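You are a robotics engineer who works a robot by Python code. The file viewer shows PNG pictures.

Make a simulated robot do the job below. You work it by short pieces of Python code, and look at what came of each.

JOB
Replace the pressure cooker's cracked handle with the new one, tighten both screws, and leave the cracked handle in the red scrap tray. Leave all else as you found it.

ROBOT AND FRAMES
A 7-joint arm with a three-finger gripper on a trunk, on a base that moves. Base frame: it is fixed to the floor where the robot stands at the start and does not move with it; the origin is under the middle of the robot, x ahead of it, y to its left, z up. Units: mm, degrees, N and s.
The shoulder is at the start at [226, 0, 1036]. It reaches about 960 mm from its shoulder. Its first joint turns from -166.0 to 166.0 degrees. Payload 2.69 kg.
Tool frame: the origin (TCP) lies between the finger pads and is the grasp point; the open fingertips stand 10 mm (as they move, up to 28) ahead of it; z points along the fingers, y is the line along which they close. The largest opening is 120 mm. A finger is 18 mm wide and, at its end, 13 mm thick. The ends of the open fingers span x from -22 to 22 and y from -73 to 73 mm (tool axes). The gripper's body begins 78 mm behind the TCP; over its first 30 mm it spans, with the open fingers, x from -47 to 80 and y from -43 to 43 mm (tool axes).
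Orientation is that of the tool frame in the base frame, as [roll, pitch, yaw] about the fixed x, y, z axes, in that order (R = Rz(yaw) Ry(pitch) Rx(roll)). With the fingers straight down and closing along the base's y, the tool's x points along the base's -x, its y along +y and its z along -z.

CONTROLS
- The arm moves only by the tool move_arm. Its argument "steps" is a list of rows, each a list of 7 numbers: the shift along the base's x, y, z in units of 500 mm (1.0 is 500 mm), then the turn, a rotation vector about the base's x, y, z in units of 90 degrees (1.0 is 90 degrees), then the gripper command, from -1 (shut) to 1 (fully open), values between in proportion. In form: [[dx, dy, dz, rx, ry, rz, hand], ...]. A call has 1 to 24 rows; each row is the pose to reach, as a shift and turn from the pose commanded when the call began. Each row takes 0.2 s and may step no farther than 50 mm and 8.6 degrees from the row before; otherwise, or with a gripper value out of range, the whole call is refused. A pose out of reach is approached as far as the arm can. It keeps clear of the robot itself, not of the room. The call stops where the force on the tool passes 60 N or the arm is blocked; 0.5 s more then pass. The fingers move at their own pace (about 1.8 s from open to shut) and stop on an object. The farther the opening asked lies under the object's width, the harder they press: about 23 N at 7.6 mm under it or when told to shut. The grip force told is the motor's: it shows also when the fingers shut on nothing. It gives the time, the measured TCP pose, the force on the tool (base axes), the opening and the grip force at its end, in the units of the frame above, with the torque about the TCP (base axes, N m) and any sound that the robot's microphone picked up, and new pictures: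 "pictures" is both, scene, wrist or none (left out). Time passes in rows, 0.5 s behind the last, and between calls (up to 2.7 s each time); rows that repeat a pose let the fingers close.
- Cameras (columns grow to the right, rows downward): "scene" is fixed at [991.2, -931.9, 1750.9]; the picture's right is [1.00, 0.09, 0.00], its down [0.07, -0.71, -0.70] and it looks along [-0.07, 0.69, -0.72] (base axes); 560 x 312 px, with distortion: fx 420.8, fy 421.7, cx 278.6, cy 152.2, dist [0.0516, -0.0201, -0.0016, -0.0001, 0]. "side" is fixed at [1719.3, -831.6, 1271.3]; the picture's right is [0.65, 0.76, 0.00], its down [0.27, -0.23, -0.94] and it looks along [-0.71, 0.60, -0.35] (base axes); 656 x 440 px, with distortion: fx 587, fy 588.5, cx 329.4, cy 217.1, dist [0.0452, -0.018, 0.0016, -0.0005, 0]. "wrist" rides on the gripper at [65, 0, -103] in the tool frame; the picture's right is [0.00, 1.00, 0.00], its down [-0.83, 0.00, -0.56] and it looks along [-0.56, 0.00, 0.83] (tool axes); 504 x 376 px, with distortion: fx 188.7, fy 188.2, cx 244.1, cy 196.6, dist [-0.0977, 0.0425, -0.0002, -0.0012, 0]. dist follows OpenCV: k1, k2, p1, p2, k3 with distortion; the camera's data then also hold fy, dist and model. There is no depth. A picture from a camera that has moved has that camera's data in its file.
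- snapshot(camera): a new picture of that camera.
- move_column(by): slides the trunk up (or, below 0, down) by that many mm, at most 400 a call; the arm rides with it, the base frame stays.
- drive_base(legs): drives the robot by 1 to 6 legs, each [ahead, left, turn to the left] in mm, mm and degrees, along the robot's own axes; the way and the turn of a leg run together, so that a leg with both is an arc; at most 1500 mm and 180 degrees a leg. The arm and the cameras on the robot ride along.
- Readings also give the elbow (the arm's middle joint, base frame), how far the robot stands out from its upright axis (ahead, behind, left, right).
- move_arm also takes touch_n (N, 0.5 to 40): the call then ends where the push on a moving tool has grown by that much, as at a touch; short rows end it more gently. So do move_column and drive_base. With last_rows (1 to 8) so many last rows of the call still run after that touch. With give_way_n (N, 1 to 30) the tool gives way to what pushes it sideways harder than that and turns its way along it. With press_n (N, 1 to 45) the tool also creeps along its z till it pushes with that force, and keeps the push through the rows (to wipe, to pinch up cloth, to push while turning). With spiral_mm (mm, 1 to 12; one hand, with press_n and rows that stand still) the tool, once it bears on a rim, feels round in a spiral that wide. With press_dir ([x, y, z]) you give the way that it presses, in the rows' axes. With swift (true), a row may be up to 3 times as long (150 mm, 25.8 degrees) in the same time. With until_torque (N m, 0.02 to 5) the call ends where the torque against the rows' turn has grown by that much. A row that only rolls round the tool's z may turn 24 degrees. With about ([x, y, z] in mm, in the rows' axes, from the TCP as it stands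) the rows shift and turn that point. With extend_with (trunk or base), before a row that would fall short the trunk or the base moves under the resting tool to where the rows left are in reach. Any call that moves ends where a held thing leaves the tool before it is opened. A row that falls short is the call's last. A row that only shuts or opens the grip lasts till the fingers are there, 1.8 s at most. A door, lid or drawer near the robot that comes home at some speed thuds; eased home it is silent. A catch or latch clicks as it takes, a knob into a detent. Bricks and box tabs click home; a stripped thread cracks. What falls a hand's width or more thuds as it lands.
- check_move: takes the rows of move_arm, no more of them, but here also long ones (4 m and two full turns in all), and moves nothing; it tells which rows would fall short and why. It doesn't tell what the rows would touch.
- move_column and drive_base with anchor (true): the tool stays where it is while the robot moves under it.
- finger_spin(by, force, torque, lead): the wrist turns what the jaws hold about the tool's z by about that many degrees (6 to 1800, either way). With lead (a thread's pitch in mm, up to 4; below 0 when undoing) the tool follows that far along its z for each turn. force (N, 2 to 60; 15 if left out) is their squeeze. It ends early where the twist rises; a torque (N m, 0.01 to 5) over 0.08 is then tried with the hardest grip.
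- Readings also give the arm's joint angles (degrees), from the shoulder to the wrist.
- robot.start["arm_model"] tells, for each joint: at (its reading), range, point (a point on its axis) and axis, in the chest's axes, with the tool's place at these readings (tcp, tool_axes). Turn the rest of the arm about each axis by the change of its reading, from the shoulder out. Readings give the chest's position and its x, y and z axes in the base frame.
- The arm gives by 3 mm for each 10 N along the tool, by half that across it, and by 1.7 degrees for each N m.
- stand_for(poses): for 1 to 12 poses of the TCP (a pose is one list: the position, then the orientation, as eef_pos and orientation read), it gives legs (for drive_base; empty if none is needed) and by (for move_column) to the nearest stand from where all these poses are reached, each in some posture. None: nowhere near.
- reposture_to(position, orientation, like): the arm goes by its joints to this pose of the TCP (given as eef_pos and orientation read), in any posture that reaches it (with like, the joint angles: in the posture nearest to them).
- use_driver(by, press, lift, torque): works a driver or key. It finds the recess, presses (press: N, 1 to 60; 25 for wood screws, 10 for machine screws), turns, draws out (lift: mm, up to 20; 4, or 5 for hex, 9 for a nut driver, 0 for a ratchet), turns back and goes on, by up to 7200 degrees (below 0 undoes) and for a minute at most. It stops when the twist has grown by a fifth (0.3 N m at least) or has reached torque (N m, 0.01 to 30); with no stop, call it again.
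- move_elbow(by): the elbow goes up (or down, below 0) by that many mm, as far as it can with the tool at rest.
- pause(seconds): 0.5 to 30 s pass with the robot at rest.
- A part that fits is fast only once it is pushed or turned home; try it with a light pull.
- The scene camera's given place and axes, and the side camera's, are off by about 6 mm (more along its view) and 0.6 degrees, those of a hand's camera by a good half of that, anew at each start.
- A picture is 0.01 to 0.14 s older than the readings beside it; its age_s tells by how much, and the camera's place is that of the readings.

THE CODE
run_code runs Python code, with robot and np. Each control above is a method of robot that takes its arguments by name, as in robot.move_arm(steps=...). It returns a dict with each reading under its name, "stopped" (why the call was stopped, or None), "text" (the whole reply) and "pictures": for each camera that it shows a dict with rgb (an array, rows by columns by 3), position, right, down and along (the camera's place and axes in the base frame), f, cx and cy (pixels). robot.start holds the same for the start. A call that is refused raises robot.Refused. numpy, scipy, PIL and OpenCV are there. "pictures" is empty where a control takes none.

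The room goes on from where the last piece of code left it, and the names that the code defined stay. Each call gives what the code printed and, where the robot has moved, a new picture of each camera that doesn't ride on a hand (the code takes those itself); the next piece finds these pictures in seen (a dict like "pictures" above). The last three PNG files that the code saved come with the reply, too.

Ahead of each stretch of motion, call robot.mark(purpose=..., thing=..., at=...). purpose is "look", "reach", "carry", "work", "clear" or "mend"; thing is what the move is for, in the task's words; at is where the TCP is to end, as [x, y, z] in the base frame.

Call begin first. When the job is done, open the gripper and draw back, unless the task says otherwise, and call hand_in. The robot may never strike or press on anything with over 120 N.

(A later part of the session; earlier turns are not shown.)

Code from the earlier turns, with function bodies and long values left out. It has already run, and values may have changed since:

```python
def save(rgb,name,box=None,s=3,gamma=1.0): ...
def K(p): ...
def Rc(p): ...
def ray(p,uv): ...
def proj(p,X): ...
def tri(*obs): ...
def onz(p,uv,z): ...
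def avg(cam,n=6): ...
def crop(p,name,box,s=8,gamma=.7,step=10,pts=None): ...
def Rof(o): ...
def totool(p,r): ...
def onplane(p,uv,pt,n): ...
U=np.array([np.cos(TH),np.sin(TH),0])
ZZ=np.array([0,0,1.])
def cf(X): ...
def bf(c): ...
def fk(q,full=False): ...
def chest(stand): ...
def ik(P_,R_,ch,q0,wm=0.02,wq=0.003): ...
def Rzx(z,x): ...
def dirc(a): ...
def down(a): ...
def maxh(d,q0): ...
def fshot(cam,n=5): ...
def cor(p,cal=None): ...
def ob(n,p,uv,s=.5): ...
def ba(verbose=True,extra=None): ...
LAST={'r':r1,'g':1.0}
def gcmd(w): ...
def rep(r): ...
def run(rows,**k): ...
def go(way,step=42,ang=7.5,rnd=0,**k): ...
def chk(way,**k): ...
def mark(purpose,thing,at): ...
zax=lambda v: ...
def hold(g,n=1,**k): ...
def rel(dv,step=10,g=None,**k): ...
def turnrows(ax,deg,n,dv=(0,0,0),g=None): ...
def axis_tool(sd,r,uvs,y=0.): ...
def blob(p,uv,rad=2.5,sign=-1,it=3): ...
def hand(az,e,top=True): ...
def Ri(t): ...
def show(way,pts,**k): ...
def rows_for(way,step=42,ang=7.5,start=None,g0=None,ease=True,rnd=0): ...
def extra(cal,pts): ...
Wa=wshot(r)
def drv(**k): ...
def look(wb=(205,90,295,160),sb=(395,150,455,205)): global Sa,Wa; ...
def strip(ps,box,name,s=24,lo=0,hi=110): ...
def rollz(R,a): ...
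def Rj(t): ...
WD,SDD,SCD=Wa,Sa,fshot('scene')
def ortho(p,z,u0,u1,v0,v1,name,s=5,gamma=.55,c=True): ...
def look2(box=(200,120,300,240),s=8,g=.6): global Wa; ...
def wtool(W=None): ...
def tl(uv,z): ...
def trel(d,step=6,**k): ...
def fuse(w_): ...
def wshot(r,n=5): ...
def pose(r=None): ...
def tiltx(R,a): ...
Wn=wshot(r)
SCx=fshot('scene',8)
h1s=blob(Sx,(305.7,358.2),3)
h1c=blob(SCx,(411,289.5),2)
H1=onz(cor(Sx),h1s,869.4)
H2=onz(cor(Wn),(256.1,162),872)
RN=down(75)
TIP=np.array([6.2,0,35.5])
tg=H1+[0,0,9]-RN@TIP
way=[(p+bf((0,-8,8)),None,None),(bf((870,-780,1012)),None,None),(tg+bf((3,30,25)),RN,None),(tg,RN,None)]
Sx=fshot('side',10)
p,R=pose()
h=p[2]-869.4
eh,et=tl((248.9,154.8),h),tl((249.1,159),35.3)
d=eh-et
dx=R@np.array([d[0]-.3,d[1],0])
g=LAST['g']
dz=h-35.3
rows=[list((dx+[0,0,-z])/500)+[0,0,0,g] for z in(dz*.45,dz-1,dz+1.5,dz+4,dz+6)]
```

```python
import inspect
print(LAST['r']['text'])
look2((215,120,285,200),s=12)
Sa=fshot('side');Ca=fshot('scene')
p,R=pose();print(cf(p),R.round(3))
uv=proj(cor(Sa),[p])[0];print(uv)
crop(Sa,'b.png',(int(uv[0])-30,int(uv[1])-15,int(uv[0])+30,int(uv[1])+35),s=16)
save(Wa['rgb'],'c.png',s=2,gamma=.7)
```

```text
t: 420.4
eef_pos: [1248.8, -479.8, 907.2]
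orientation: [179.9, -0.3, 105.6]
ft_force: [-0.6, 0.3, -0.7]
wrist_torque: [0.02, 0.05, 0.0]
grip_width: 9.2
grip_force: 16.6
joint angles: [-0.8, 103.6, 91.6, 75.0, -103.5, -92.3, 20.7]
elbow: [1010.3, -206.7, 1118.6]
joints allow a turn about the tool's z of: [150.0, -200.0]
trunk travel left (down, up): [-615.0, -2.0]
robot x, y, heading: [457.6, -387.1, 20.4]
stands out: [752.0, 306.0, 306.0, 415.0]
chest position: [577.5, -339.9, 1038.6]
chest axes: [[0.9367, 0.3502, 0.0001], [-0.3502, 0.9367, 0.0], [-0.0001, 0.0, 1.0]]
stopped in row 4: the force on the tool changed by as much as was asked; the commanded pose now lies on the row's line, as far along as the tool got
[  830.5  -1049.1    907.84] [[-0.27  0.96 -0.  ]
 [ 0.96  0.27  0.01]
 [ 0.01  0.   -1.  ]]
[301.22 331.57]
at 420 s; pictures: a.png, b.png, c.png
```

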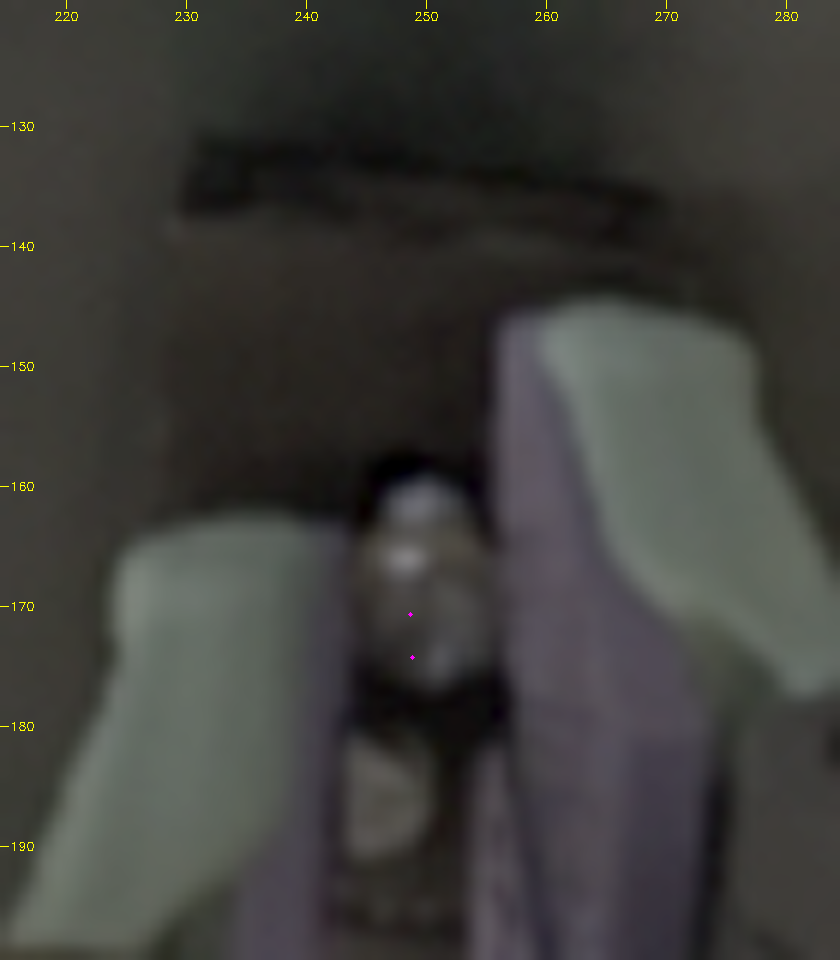

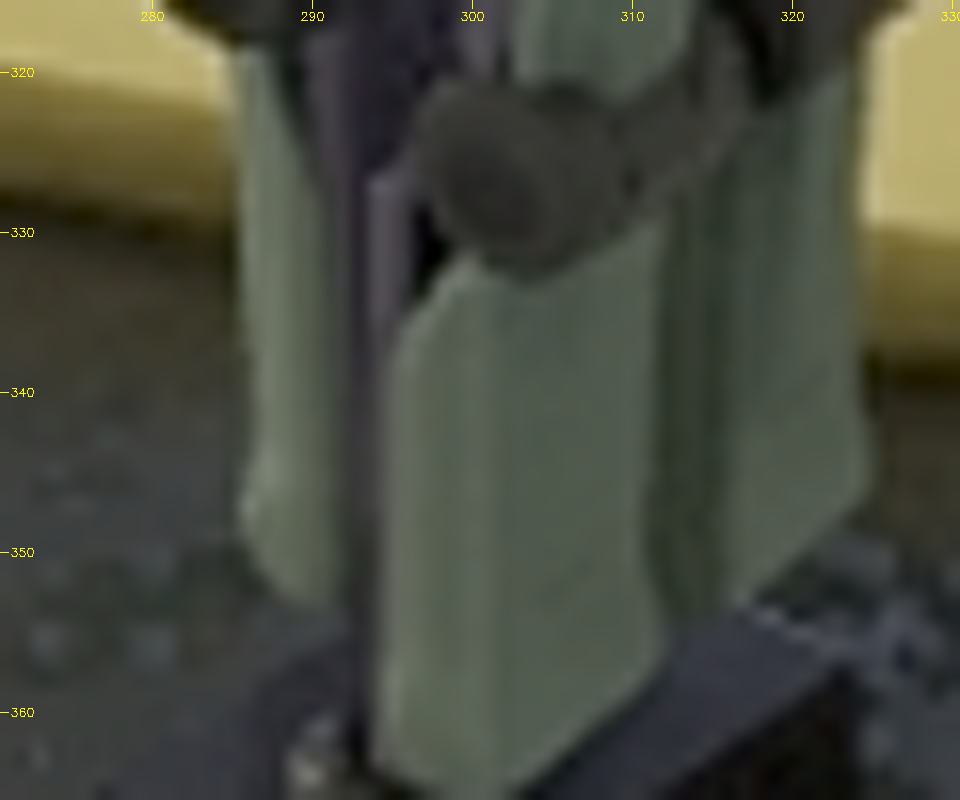

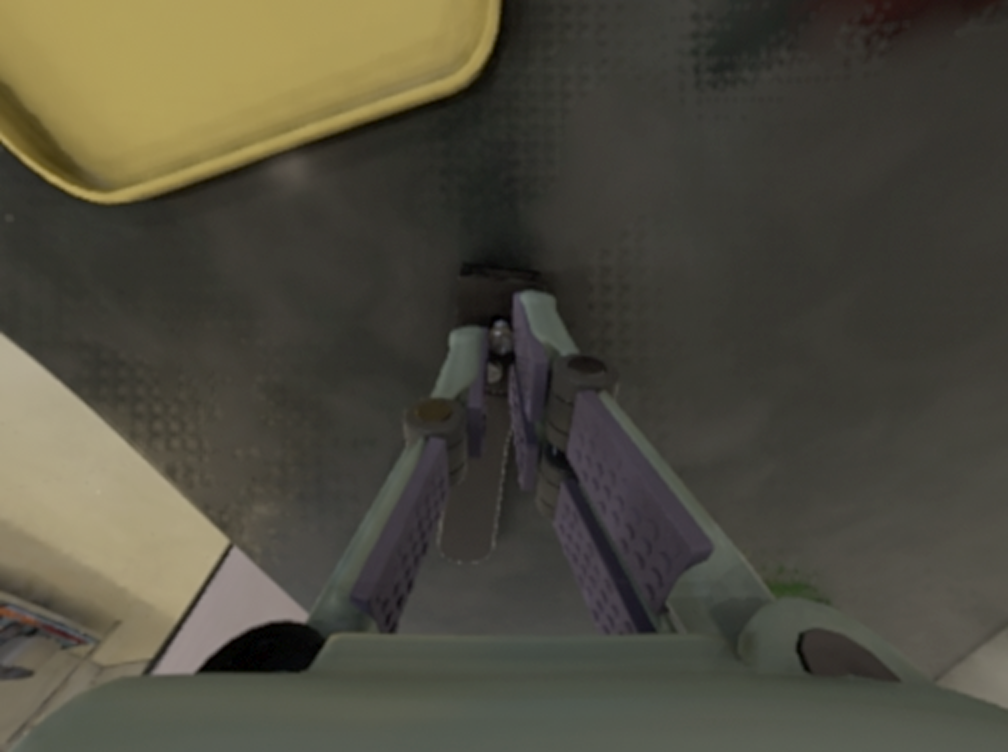

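```python
Wa=wshot(LAST['r'],12);p,R=pose()
strip([Wa],(236,148,262,196),'a.png',s=22,lo=5,hi=120)
zs=p[2]-869.4;print('surface tool z',zs)
for uv in [(249,157.3),(244.8,160.5),(253,160.5)]: print(uv,tl(uv,zs))
for uv in [(249.5,159),(246.3,161),(252.8,161)]: print('tip',uv,tl(uv,35.6))
print('H1 in tool',R.T@(bf((832.1,-1042.3,869.4))-p),'H2',R.T@(bf((823.8,-1060.7,869.4))-p))
print(tl((245.5,186),zs-3))
g=Wa['rgb'].astype(float).mean(2)
np.set_printoptions(linewidth=220)
print(g[154:168,242:257].round(0))
```

```text
surface tool z 38.43720278421654
(249, 157.3) [ 8.65  0.19 38.44]
(244.8, 160.5) [ 6.   -2.98 38.44]
(253, 160.5) [ 6.06  3.32 38.44]
tip (249.5, 159) [ 8.44  0.5  35.6 ]
tip (246.3, 161) [ 6.8  -1.87 35.6 ]
tip (252.8, 161) [ 6.85  3.02 35.6 ]
H1 in tool [ 6.79 -0.27 38.47] H2 [-13.13  -3.51  38.37]
[-15.02  -2.23  35.44]
[[ 9.  9. 10. 10.  9.  9.  8.  7.  6.  5.  5.  5.  5.  8. 25.]
 [ 9.  8.  9.  9.  8.  8.  8.  7.  6.  5.  5.  5.  6. 11. 27.]
 [ 8.  8.  8.  8.  8.  7.  6.  6.  6.  6.  5.  5.  6. 11. 28.]
 [ 6.  6.  6.  6.  5.  3.  2.  3.  4.  4.  4.  4.  4. 10. 27.]
 [ 4.  4.  5.  3.  1.  0.  0.  0.  1.  2.  2.  2.  2.  8. 26.]
 [ 3.  4.  3.  1.  0.  0.  0.  3.  7.  4.  1.  1.  1.  7. 24.]
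 [ 3.  4.  3.  1.  0.  4. 15. 25. 31. 21. 10.  3.  1.  6. 23.]
 [ 3.  3.  3.  1.  3. 19. 39. 51. 52. 38. 25. 12.  3.  8. 25.]
 [ 4.  3.  2.  0.  6. 27. 49. 60. 54. 40. 28. 17.  6.  7. 24.]
 [12.  8.  3.  2. 10. 26. 41. 48. 42. 31. 26. 19.  9.  5. 19.]
 [24. 18.  8. 10. 19. 30. 37. 39. 37. 32. 29. 25. 15.  7. 15.]
 [29. 24. 15. 21. 32. 44. 54. 53. 42. 33. 32. 31. 23. 14. 16.]
 [27. 21. 18. 25. 35. 57. 77. 75. 49. 32. 28. 27. 24. 21. 23.]
 [26. 21. 19. 23. 29. 44. 58. 53. 36. 26. 24. 23. 22. 22. 26.]]
at 420 s; pictures: a.png
```

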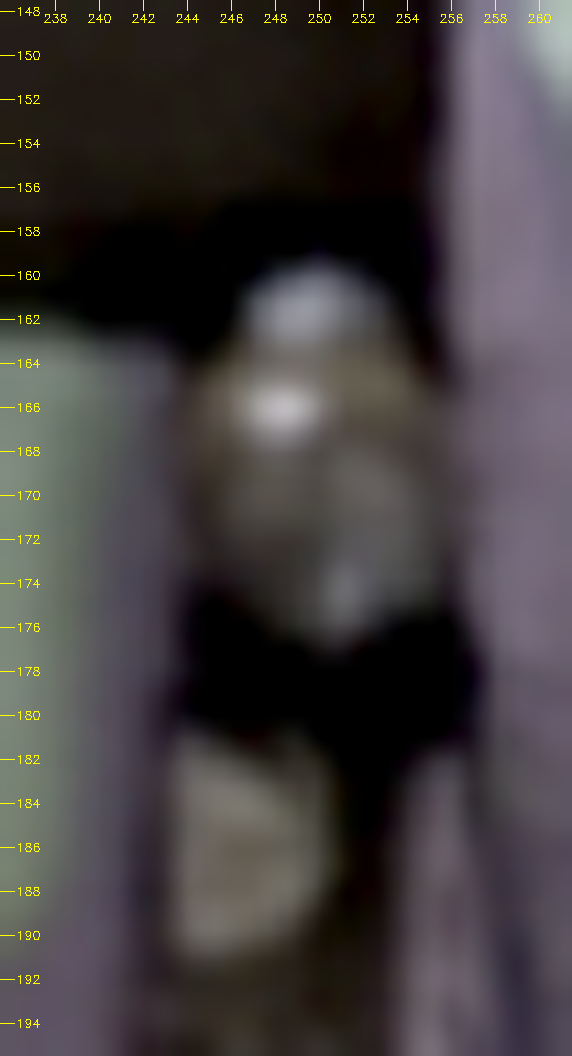

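```python
p,R=pose();g=LAST['g']
mark('carry','screw into the new handle\'s front hole',p+R@np.array([.3,-.7,8.5]))
rows=[list(R@np.array([.3,-.7,z])/500)+[0,0,0,g] for z in (0.3,1.2,2.2,3.2,4.4,5.8,7.2,8.5)]
r=run(rows,touch_n=3)
look2((225,135,275,200),s=14)
```

```text
t 422.3 stop None | cf [  830.1 -1047.9   899.8] z [ 0.    0.01 -1.  ] xang 75.0 | F [0.8 0.9 0.8] T [-0.   -0.02  0.01] | w 9.2 15.5 | q [-0.9, 103.0, 91.8, 75.6, -103.0, -91.8, 20.4]
   > joints allow a turn about the tool's z of: [150.0, -200.0]
at 422 s; pictures: scene, side, a.png
```

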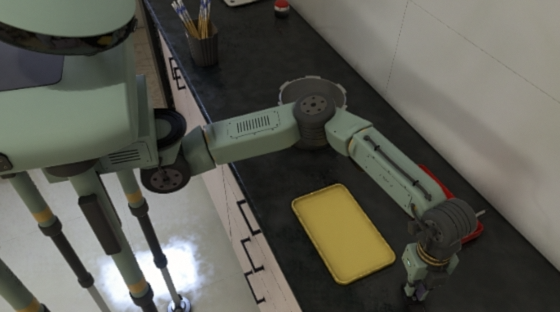

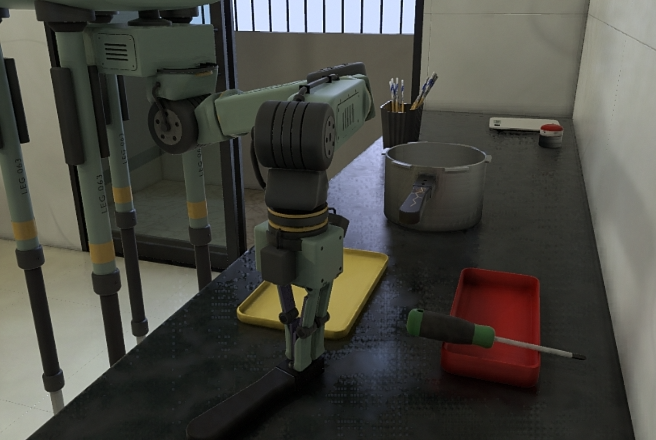

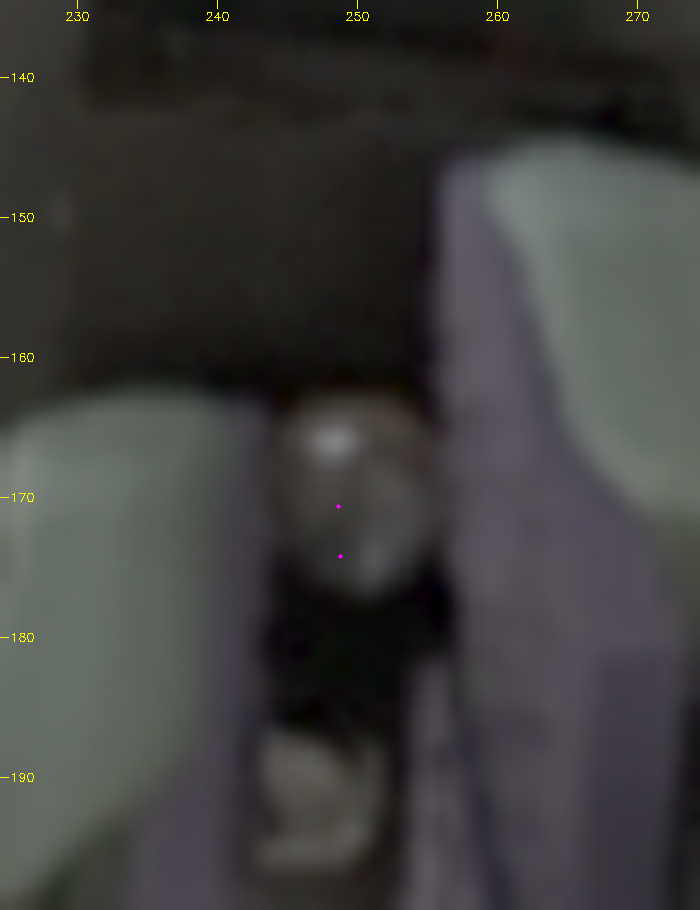

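```python
p,R=pose()
mark('clear','screw in the new handle\'s front hole',p+[0,0,22])
g=gcmd(15.5)
r=run([[0,0,0,0,0,0,g],[0,0,4/500,0,0,0,g],[0,0,12/500,0,0,0,g],[0,0,22/500,0,0,0,g]])
look2((205,110,295,200),s=10)
WN=Wa
ortho(SCD,880,920,1150,-1010,-740,'b.png',s=3.5)
ortho(WD,880,920,1150,-1010,-740,'c.png',s=3.5)
```

```text
t 424.4 stop None | cf [  830.7 -1047.    921.3] z [ 0.    0.01 -1.  ] xang 75.0 | F [-0.7  0.2 -0.2] T [-0.02 -0.02  0.  ] | w 15.0 0.1 | q [-0.8, 104.2, 90.2, 74.7, -103.7, -93.9, 20.7]
   > joints allow a turn about the tool's z of: [150.0, -200.0]
at 424 s; pictures: scene, side, a.png, b.png, c.png
```

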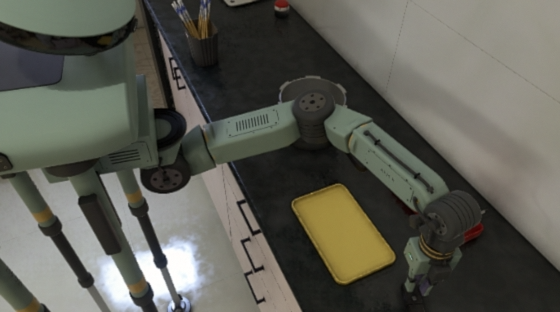

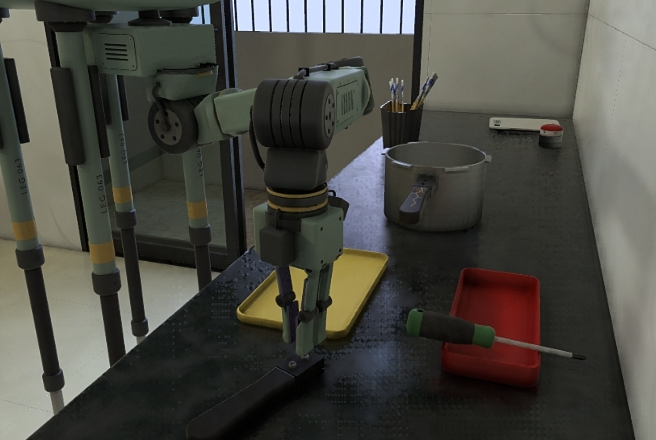

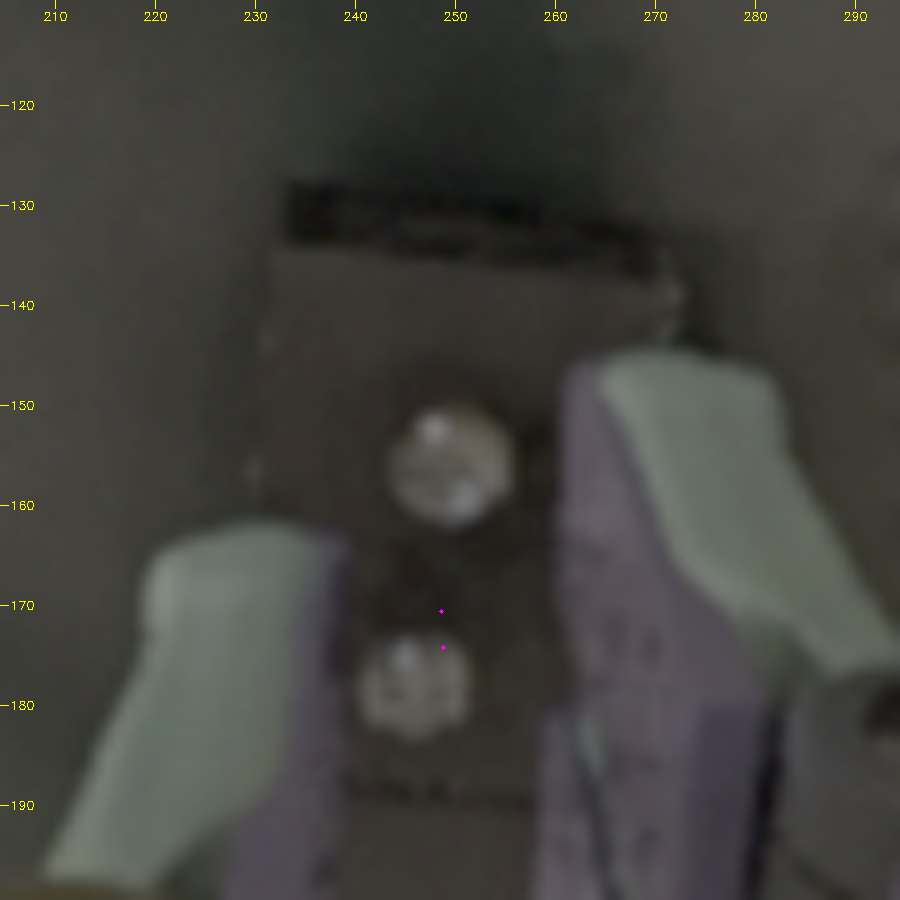

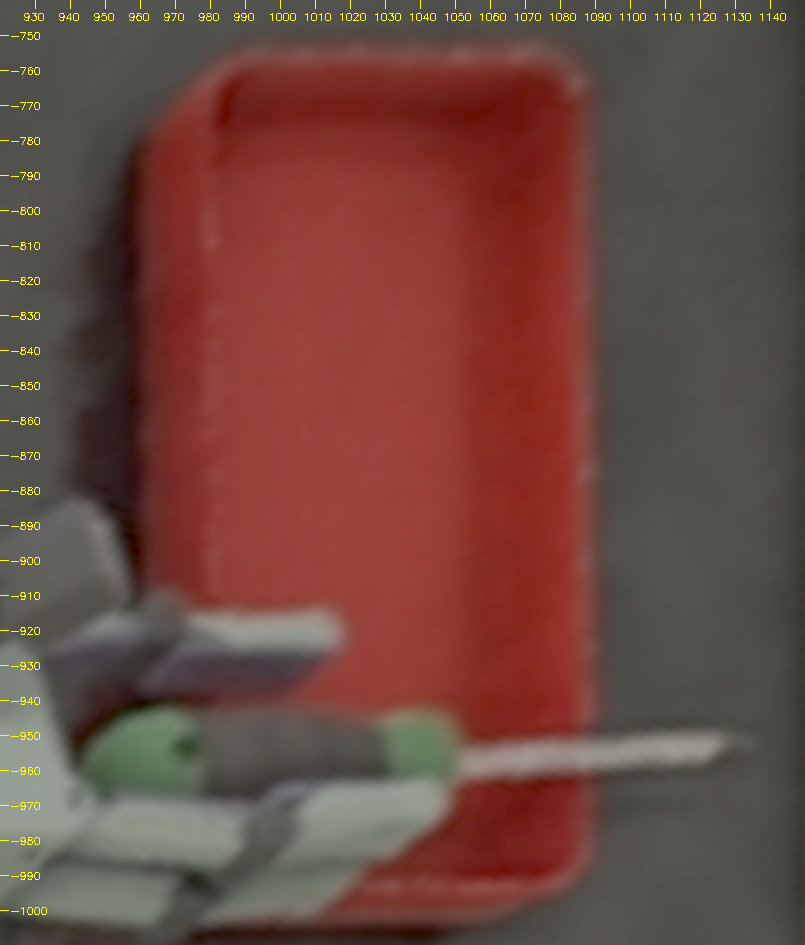

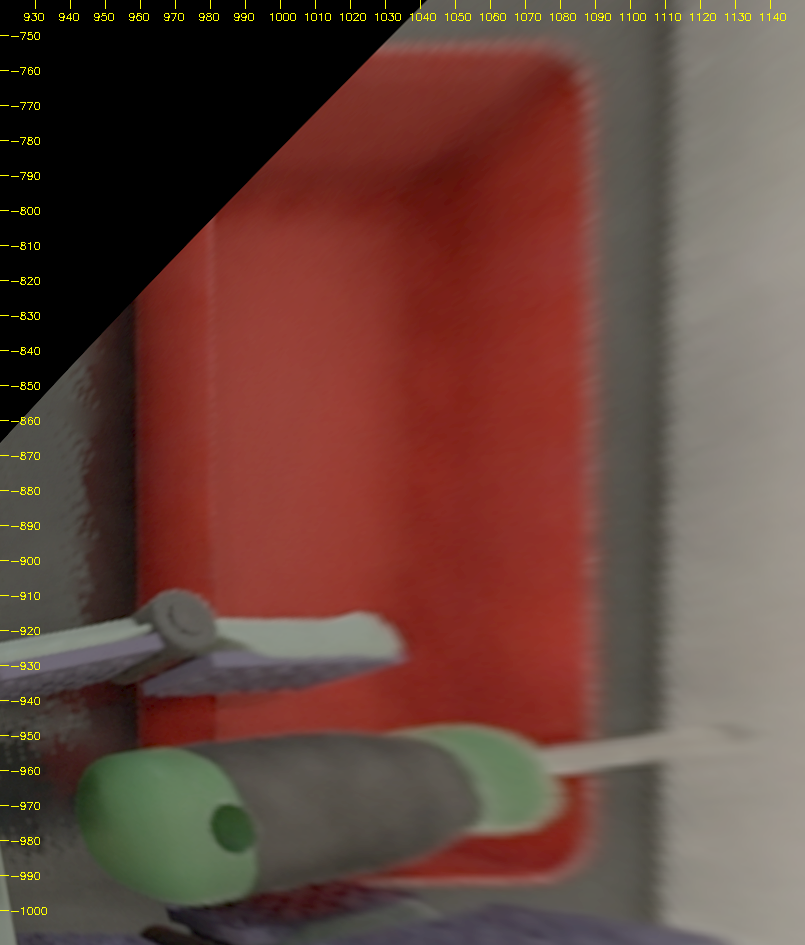

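```python
a=blob(WN,(249.6,155.9),6,+1);b=blob(WN,(246,178),5.5,+1);print(a,b)
for uv in (a,b): print(cf(onz(cor(WN),uv,871.5)).round(1))
p,R=pose()
T=bf((885.5,-655,996))
mark('reach','cracked handle',bf((885.5,-655,971)))
way=[(bf((838,-1000,985)),down(78),gcmd(30)),(bf((880,-720,1012)),down(90),gcmd(44)),(T,down(90),gcmd(44))]
r=go(way,rnd=1)
look2((195,40,305,200),s=6)
WO=Wa
ortho(WO,961,850,920,-700,-555,'b.png',s=7)
```

```text
(np.float64(250.17), np.float64(156.19)) (np.float64(246.15), np.float64(178.16))
[  832.9 -1043.1   871.5]
[  824.7 -1062.1   871.5]
t 427.3 stop None | cf [ 885.7 -653.3  995.4] z [-0.   -0.01 -1.  ] xang 89.9 | F [-0.8  0.1 -0.1] T [ 0.04  0.   -0.01] | w 43.2 0.0 | q [-58.4, 106.4, 74.0, 102.7, -110.2, -101.1, 31.4]
   > joints allow a turn about the tool's z of: [140.0, -210.0]
at 427 s; pictures: scene, side, a.png, b.png
```

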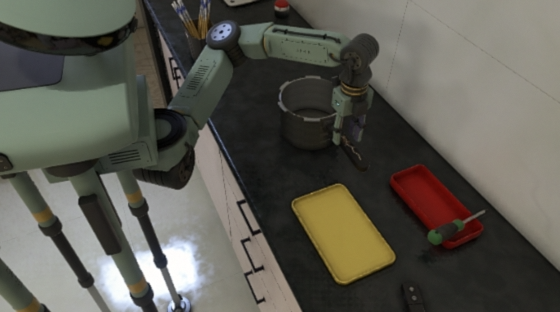

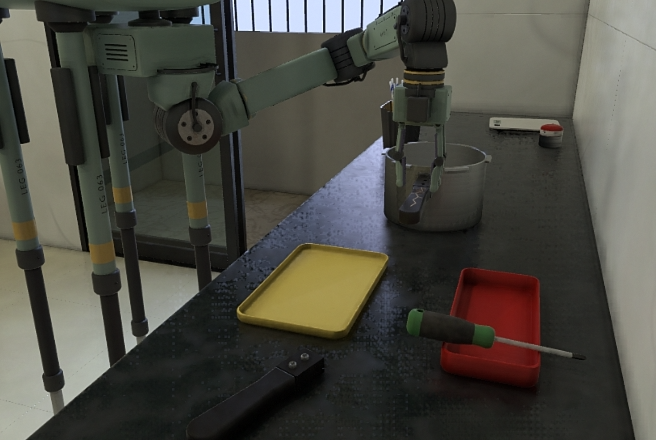

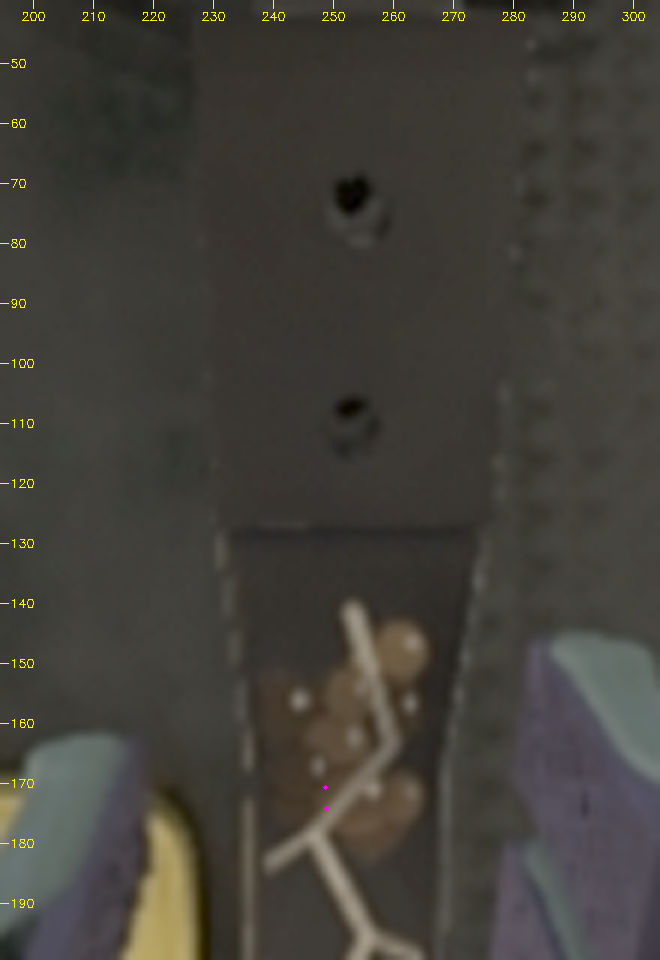

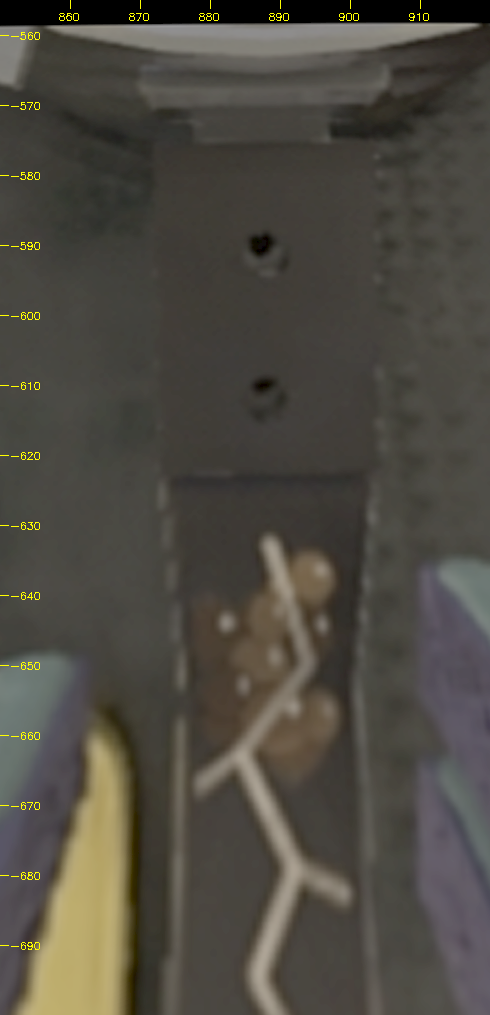

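```python
T=bf((888.1,-655,971))
mark('reach','cracked handle',T)
r=go([(bf((888.1,-655,985)),down(90.3),gcmd(42)),(T,down(90.3),gcmd(40))],step=14,touch_n=8)
if not r['stopped']: r=hold(-1,2)
look2((195,40,305,200),s=6)
WO2=Wa
ortho(WO2,961,850,920,-700,-555,'b.png',s=7)
```

```text
t 428.7 stop None | cf [ 888.2 -656.   969. ] z [-0.01  0.01 -1.  ] xang 90.3 | F [-0.6  0.1  0.9] T [0.03 0.03 0.01] | w 39.7 0.0 | q [-58.0, 105.4, 76.9, 103.8, -108.3, -99.1, 30.6]
   > joints allow a turn about the tool's z of: [140.0, -210.0]
t 429.7 stop None | cf [ 888.1 -655.9  969. ] z [-0.01  0.01 -1.  ] xang 90.3 | F [-0.6  0.8  0.1] T [ 0.01 -0.01 -0.01] | w 33.0 23.0 | q [-58.1, 105.4, 76.9, 103.8, -108.3, -99.1, 30.5]
   > mean force: [0.35, 0.29, 0.17]
   > joints allow a turn about the tool's z of: [140.0, -210.0]
at 430 s; pictures: scene, side, a.png, b.png
```

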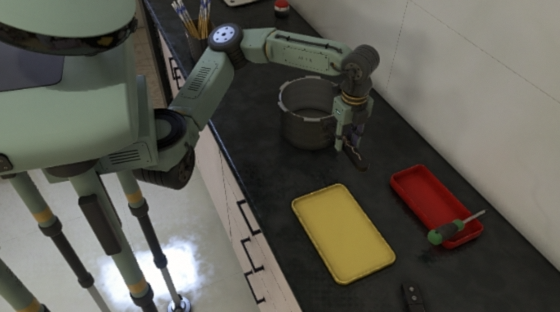

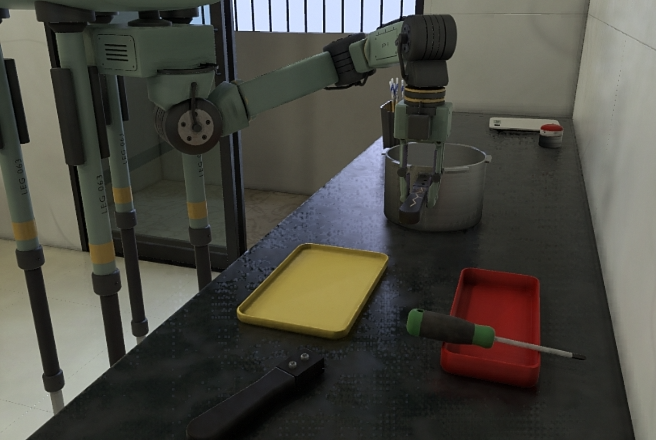

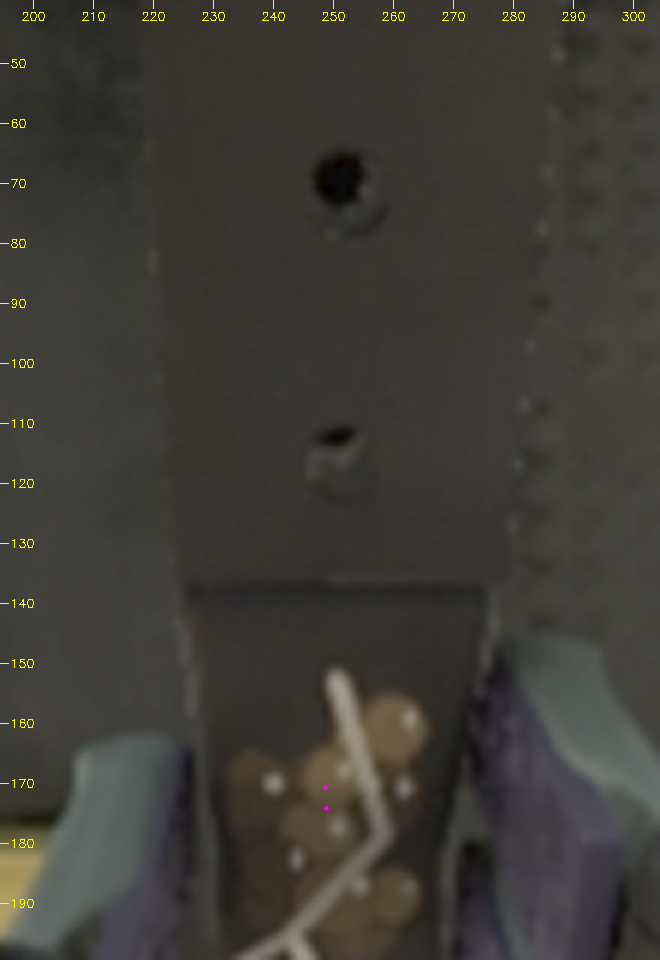

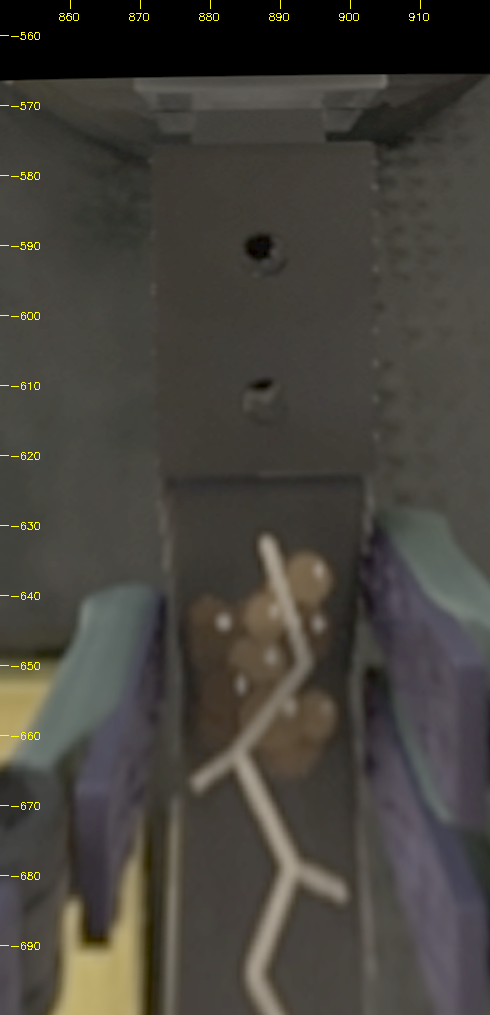

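```python
p,R=pose();PO0,RO0=p.copy(),R.copy()
d=-dirc(90.4)
mark('work','pull the cracked handle off',p+d*58)
rv=-U*.6/90
rows=[list((d*s+ZZ*.8)/500)+list(rv)+[-1] for s in (1,3,6,10,14,18,22,26,30,35,40,45,50,55)]
r=run(rows,touch_n=3)
Wa=wshot(r);save(Wa['rgb'],'a.png',(150,0,350,220),s=4,gamma=.6)
Sa=fshot('side');crop(Sa,'b.png',(380,150,470,240),s=10)
```

```text
t 432.9 stop None | cf [ 888.8 -711.5  973. ] z [-0. -0. -1.] xang 90.4 | F [ 0.4  0.7 -0.8] T [ 0.05 -0.02  0.03] | w 33.0 23.2 | q [-50.9, 106.2, 77.7, 101.7, -108.7, -98.1, 25.5]
   > joints allow a turn about the tool's z of: [150.0, -200.0]
at 433 s; pictures: scene, side, a.png, b.png
```

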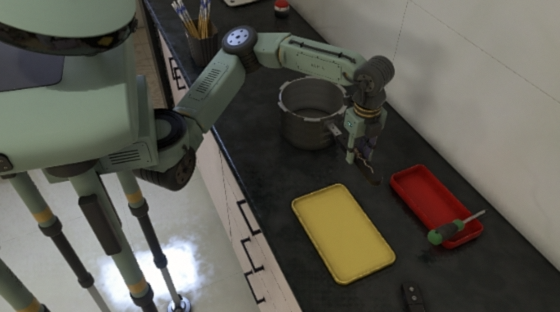

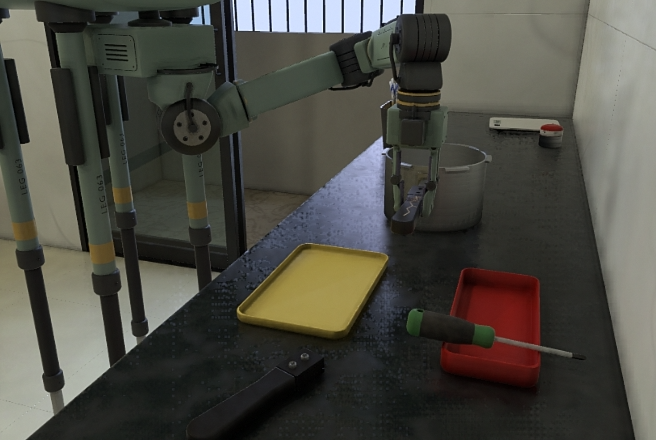

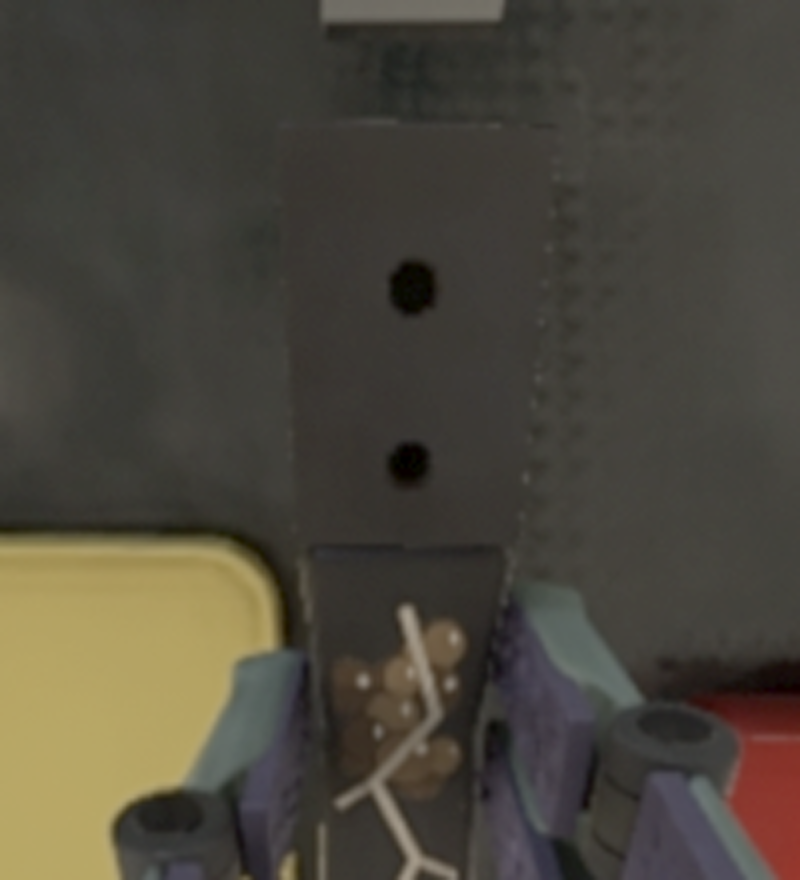

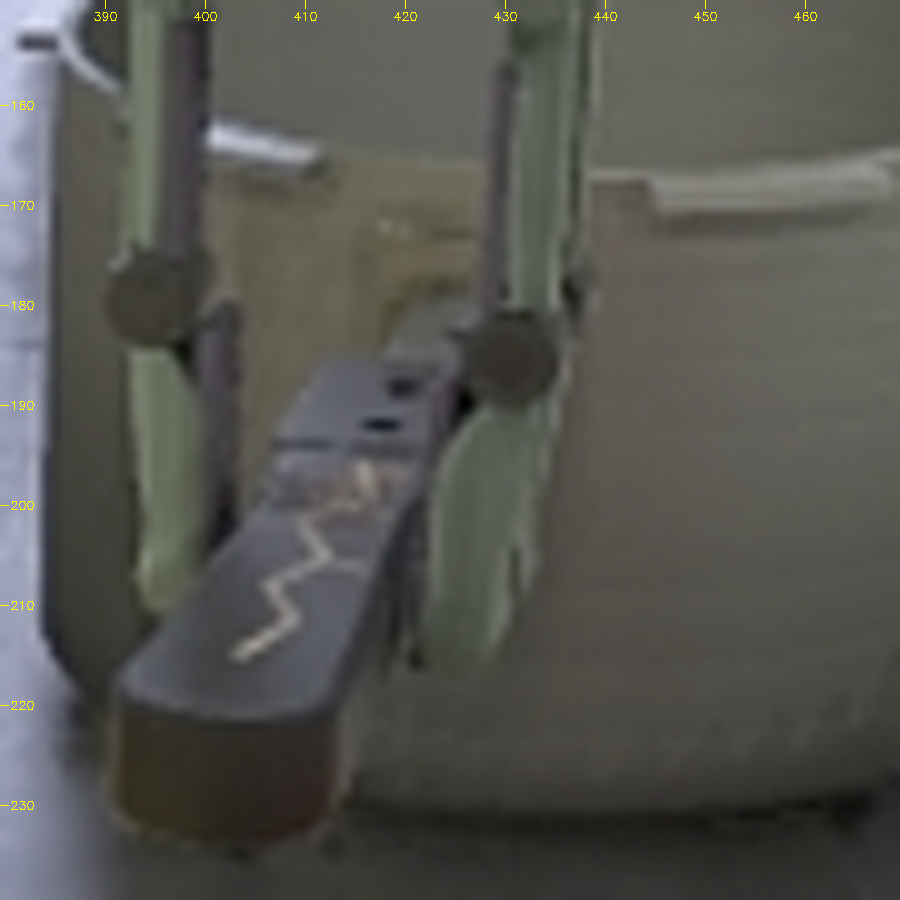

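```python
WREF=wshot(LAST['r'],10);print(cf(pose()[0]).round(1),cf(pose()[1][:,2]).round(4))
Ca=fshot('scene',10);Sa=fshot('side',10)
SC3,SD3=Ca,Sa
crop(Ca,'a.png',(380,155,500,255),s=9)
crop(Sa,'b.png',(395,255,600,395),s=5)
ortho(Ca,886,920,1150,-1010,-740,'c.png',s=3.5)
```

```text
[ 888.7 -711.8  972.8] [-0. -0. -1.]
at 433 s; pictures: a.png, b.png, c.png
```

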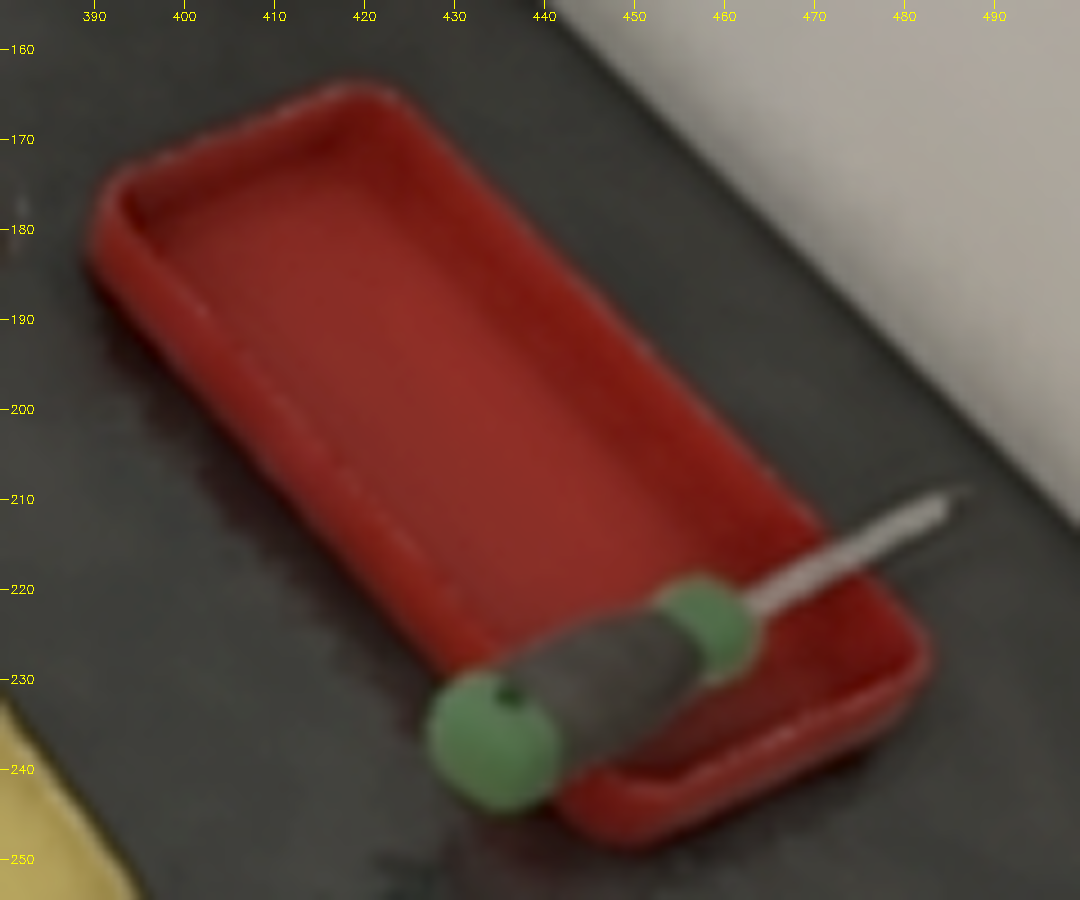

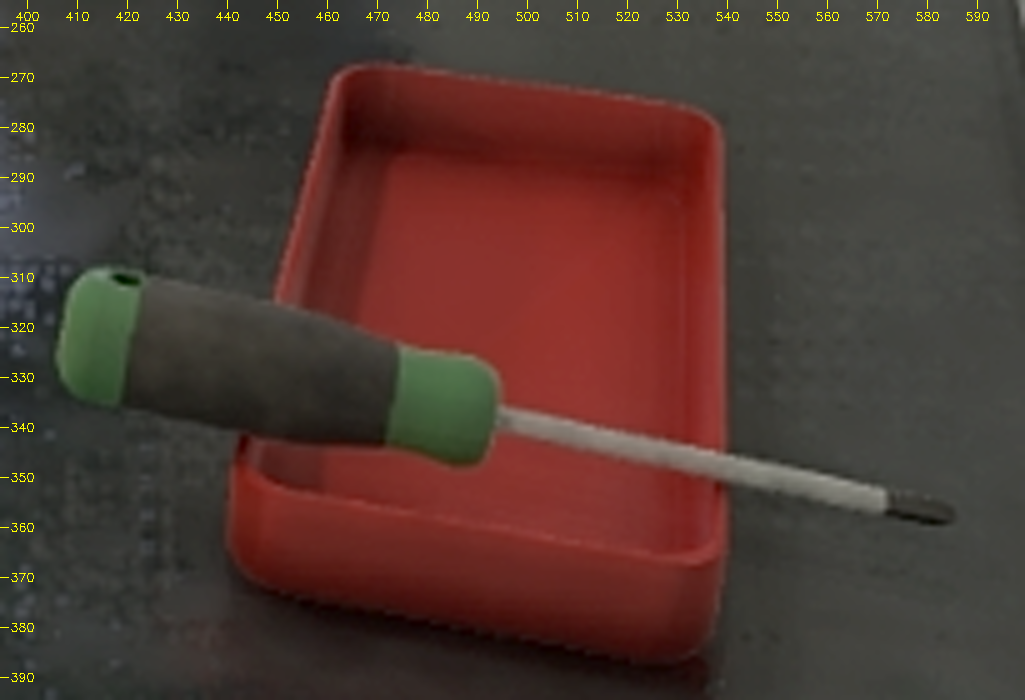

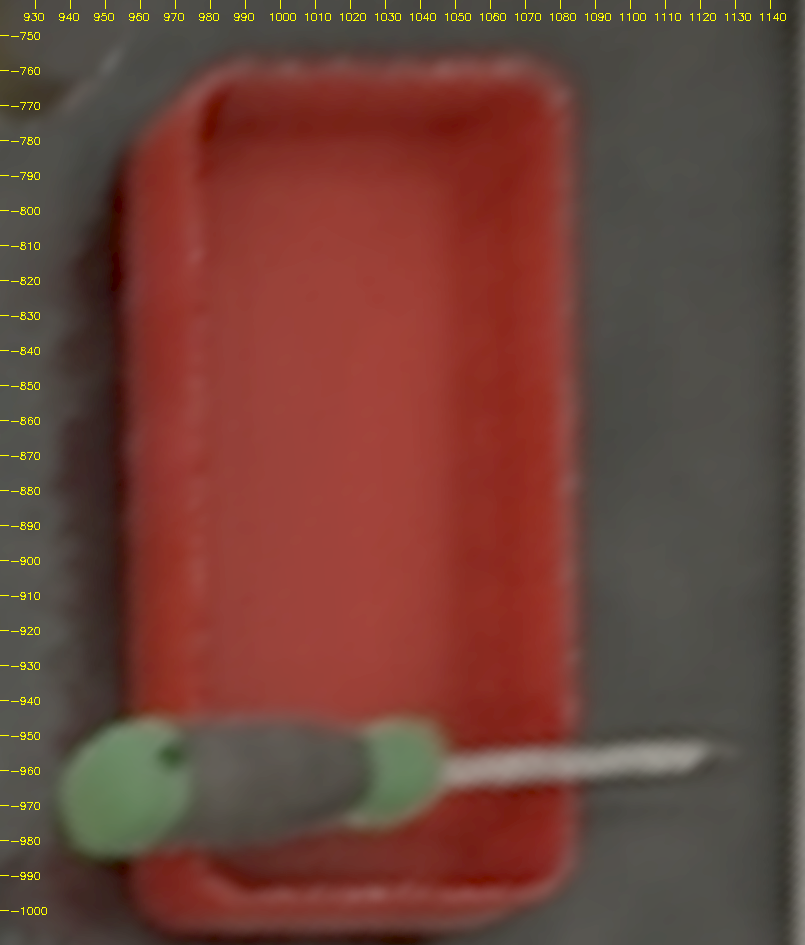

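```python
T=bf((1046,-843.5,910))
mark('carry','cracked handle to the red scrap tray',bf((1046,-843.5,881)))
way=[(bf((930,-760,975)),down(91),-1),(bf((1040,-840,945)),down(92),-1),(T,down(92),-1)]
r=go(way,rnd=1)
Wa=wshot(r);save(Wa['rgb'],'a.png',s=2,gamma=.6)
Sa=fshot('side');crop(Sa,'b.png',(395,235,600,395),s=5)
ortho(Wa,878,990,1100,-860,-735,'c.png',s=6)
```

```text
t 434.9 stop None | cf [1044.3 -842.9  909.9] z [-0. -0. -1.] xang 92.0 | F [ 0.2  0.1 -1.7] T [ 0.   -0.01  0.01] | w 32.9 23.0 | q [-15.8, 100.1, 89.6, 52.7, -97.9, -96.5, 40.5]
   > joints allow a turn about the tool's z of: [130.0, -210.0]
at 435 s; pictures: scene, side, a.png, b.png, c.png
```

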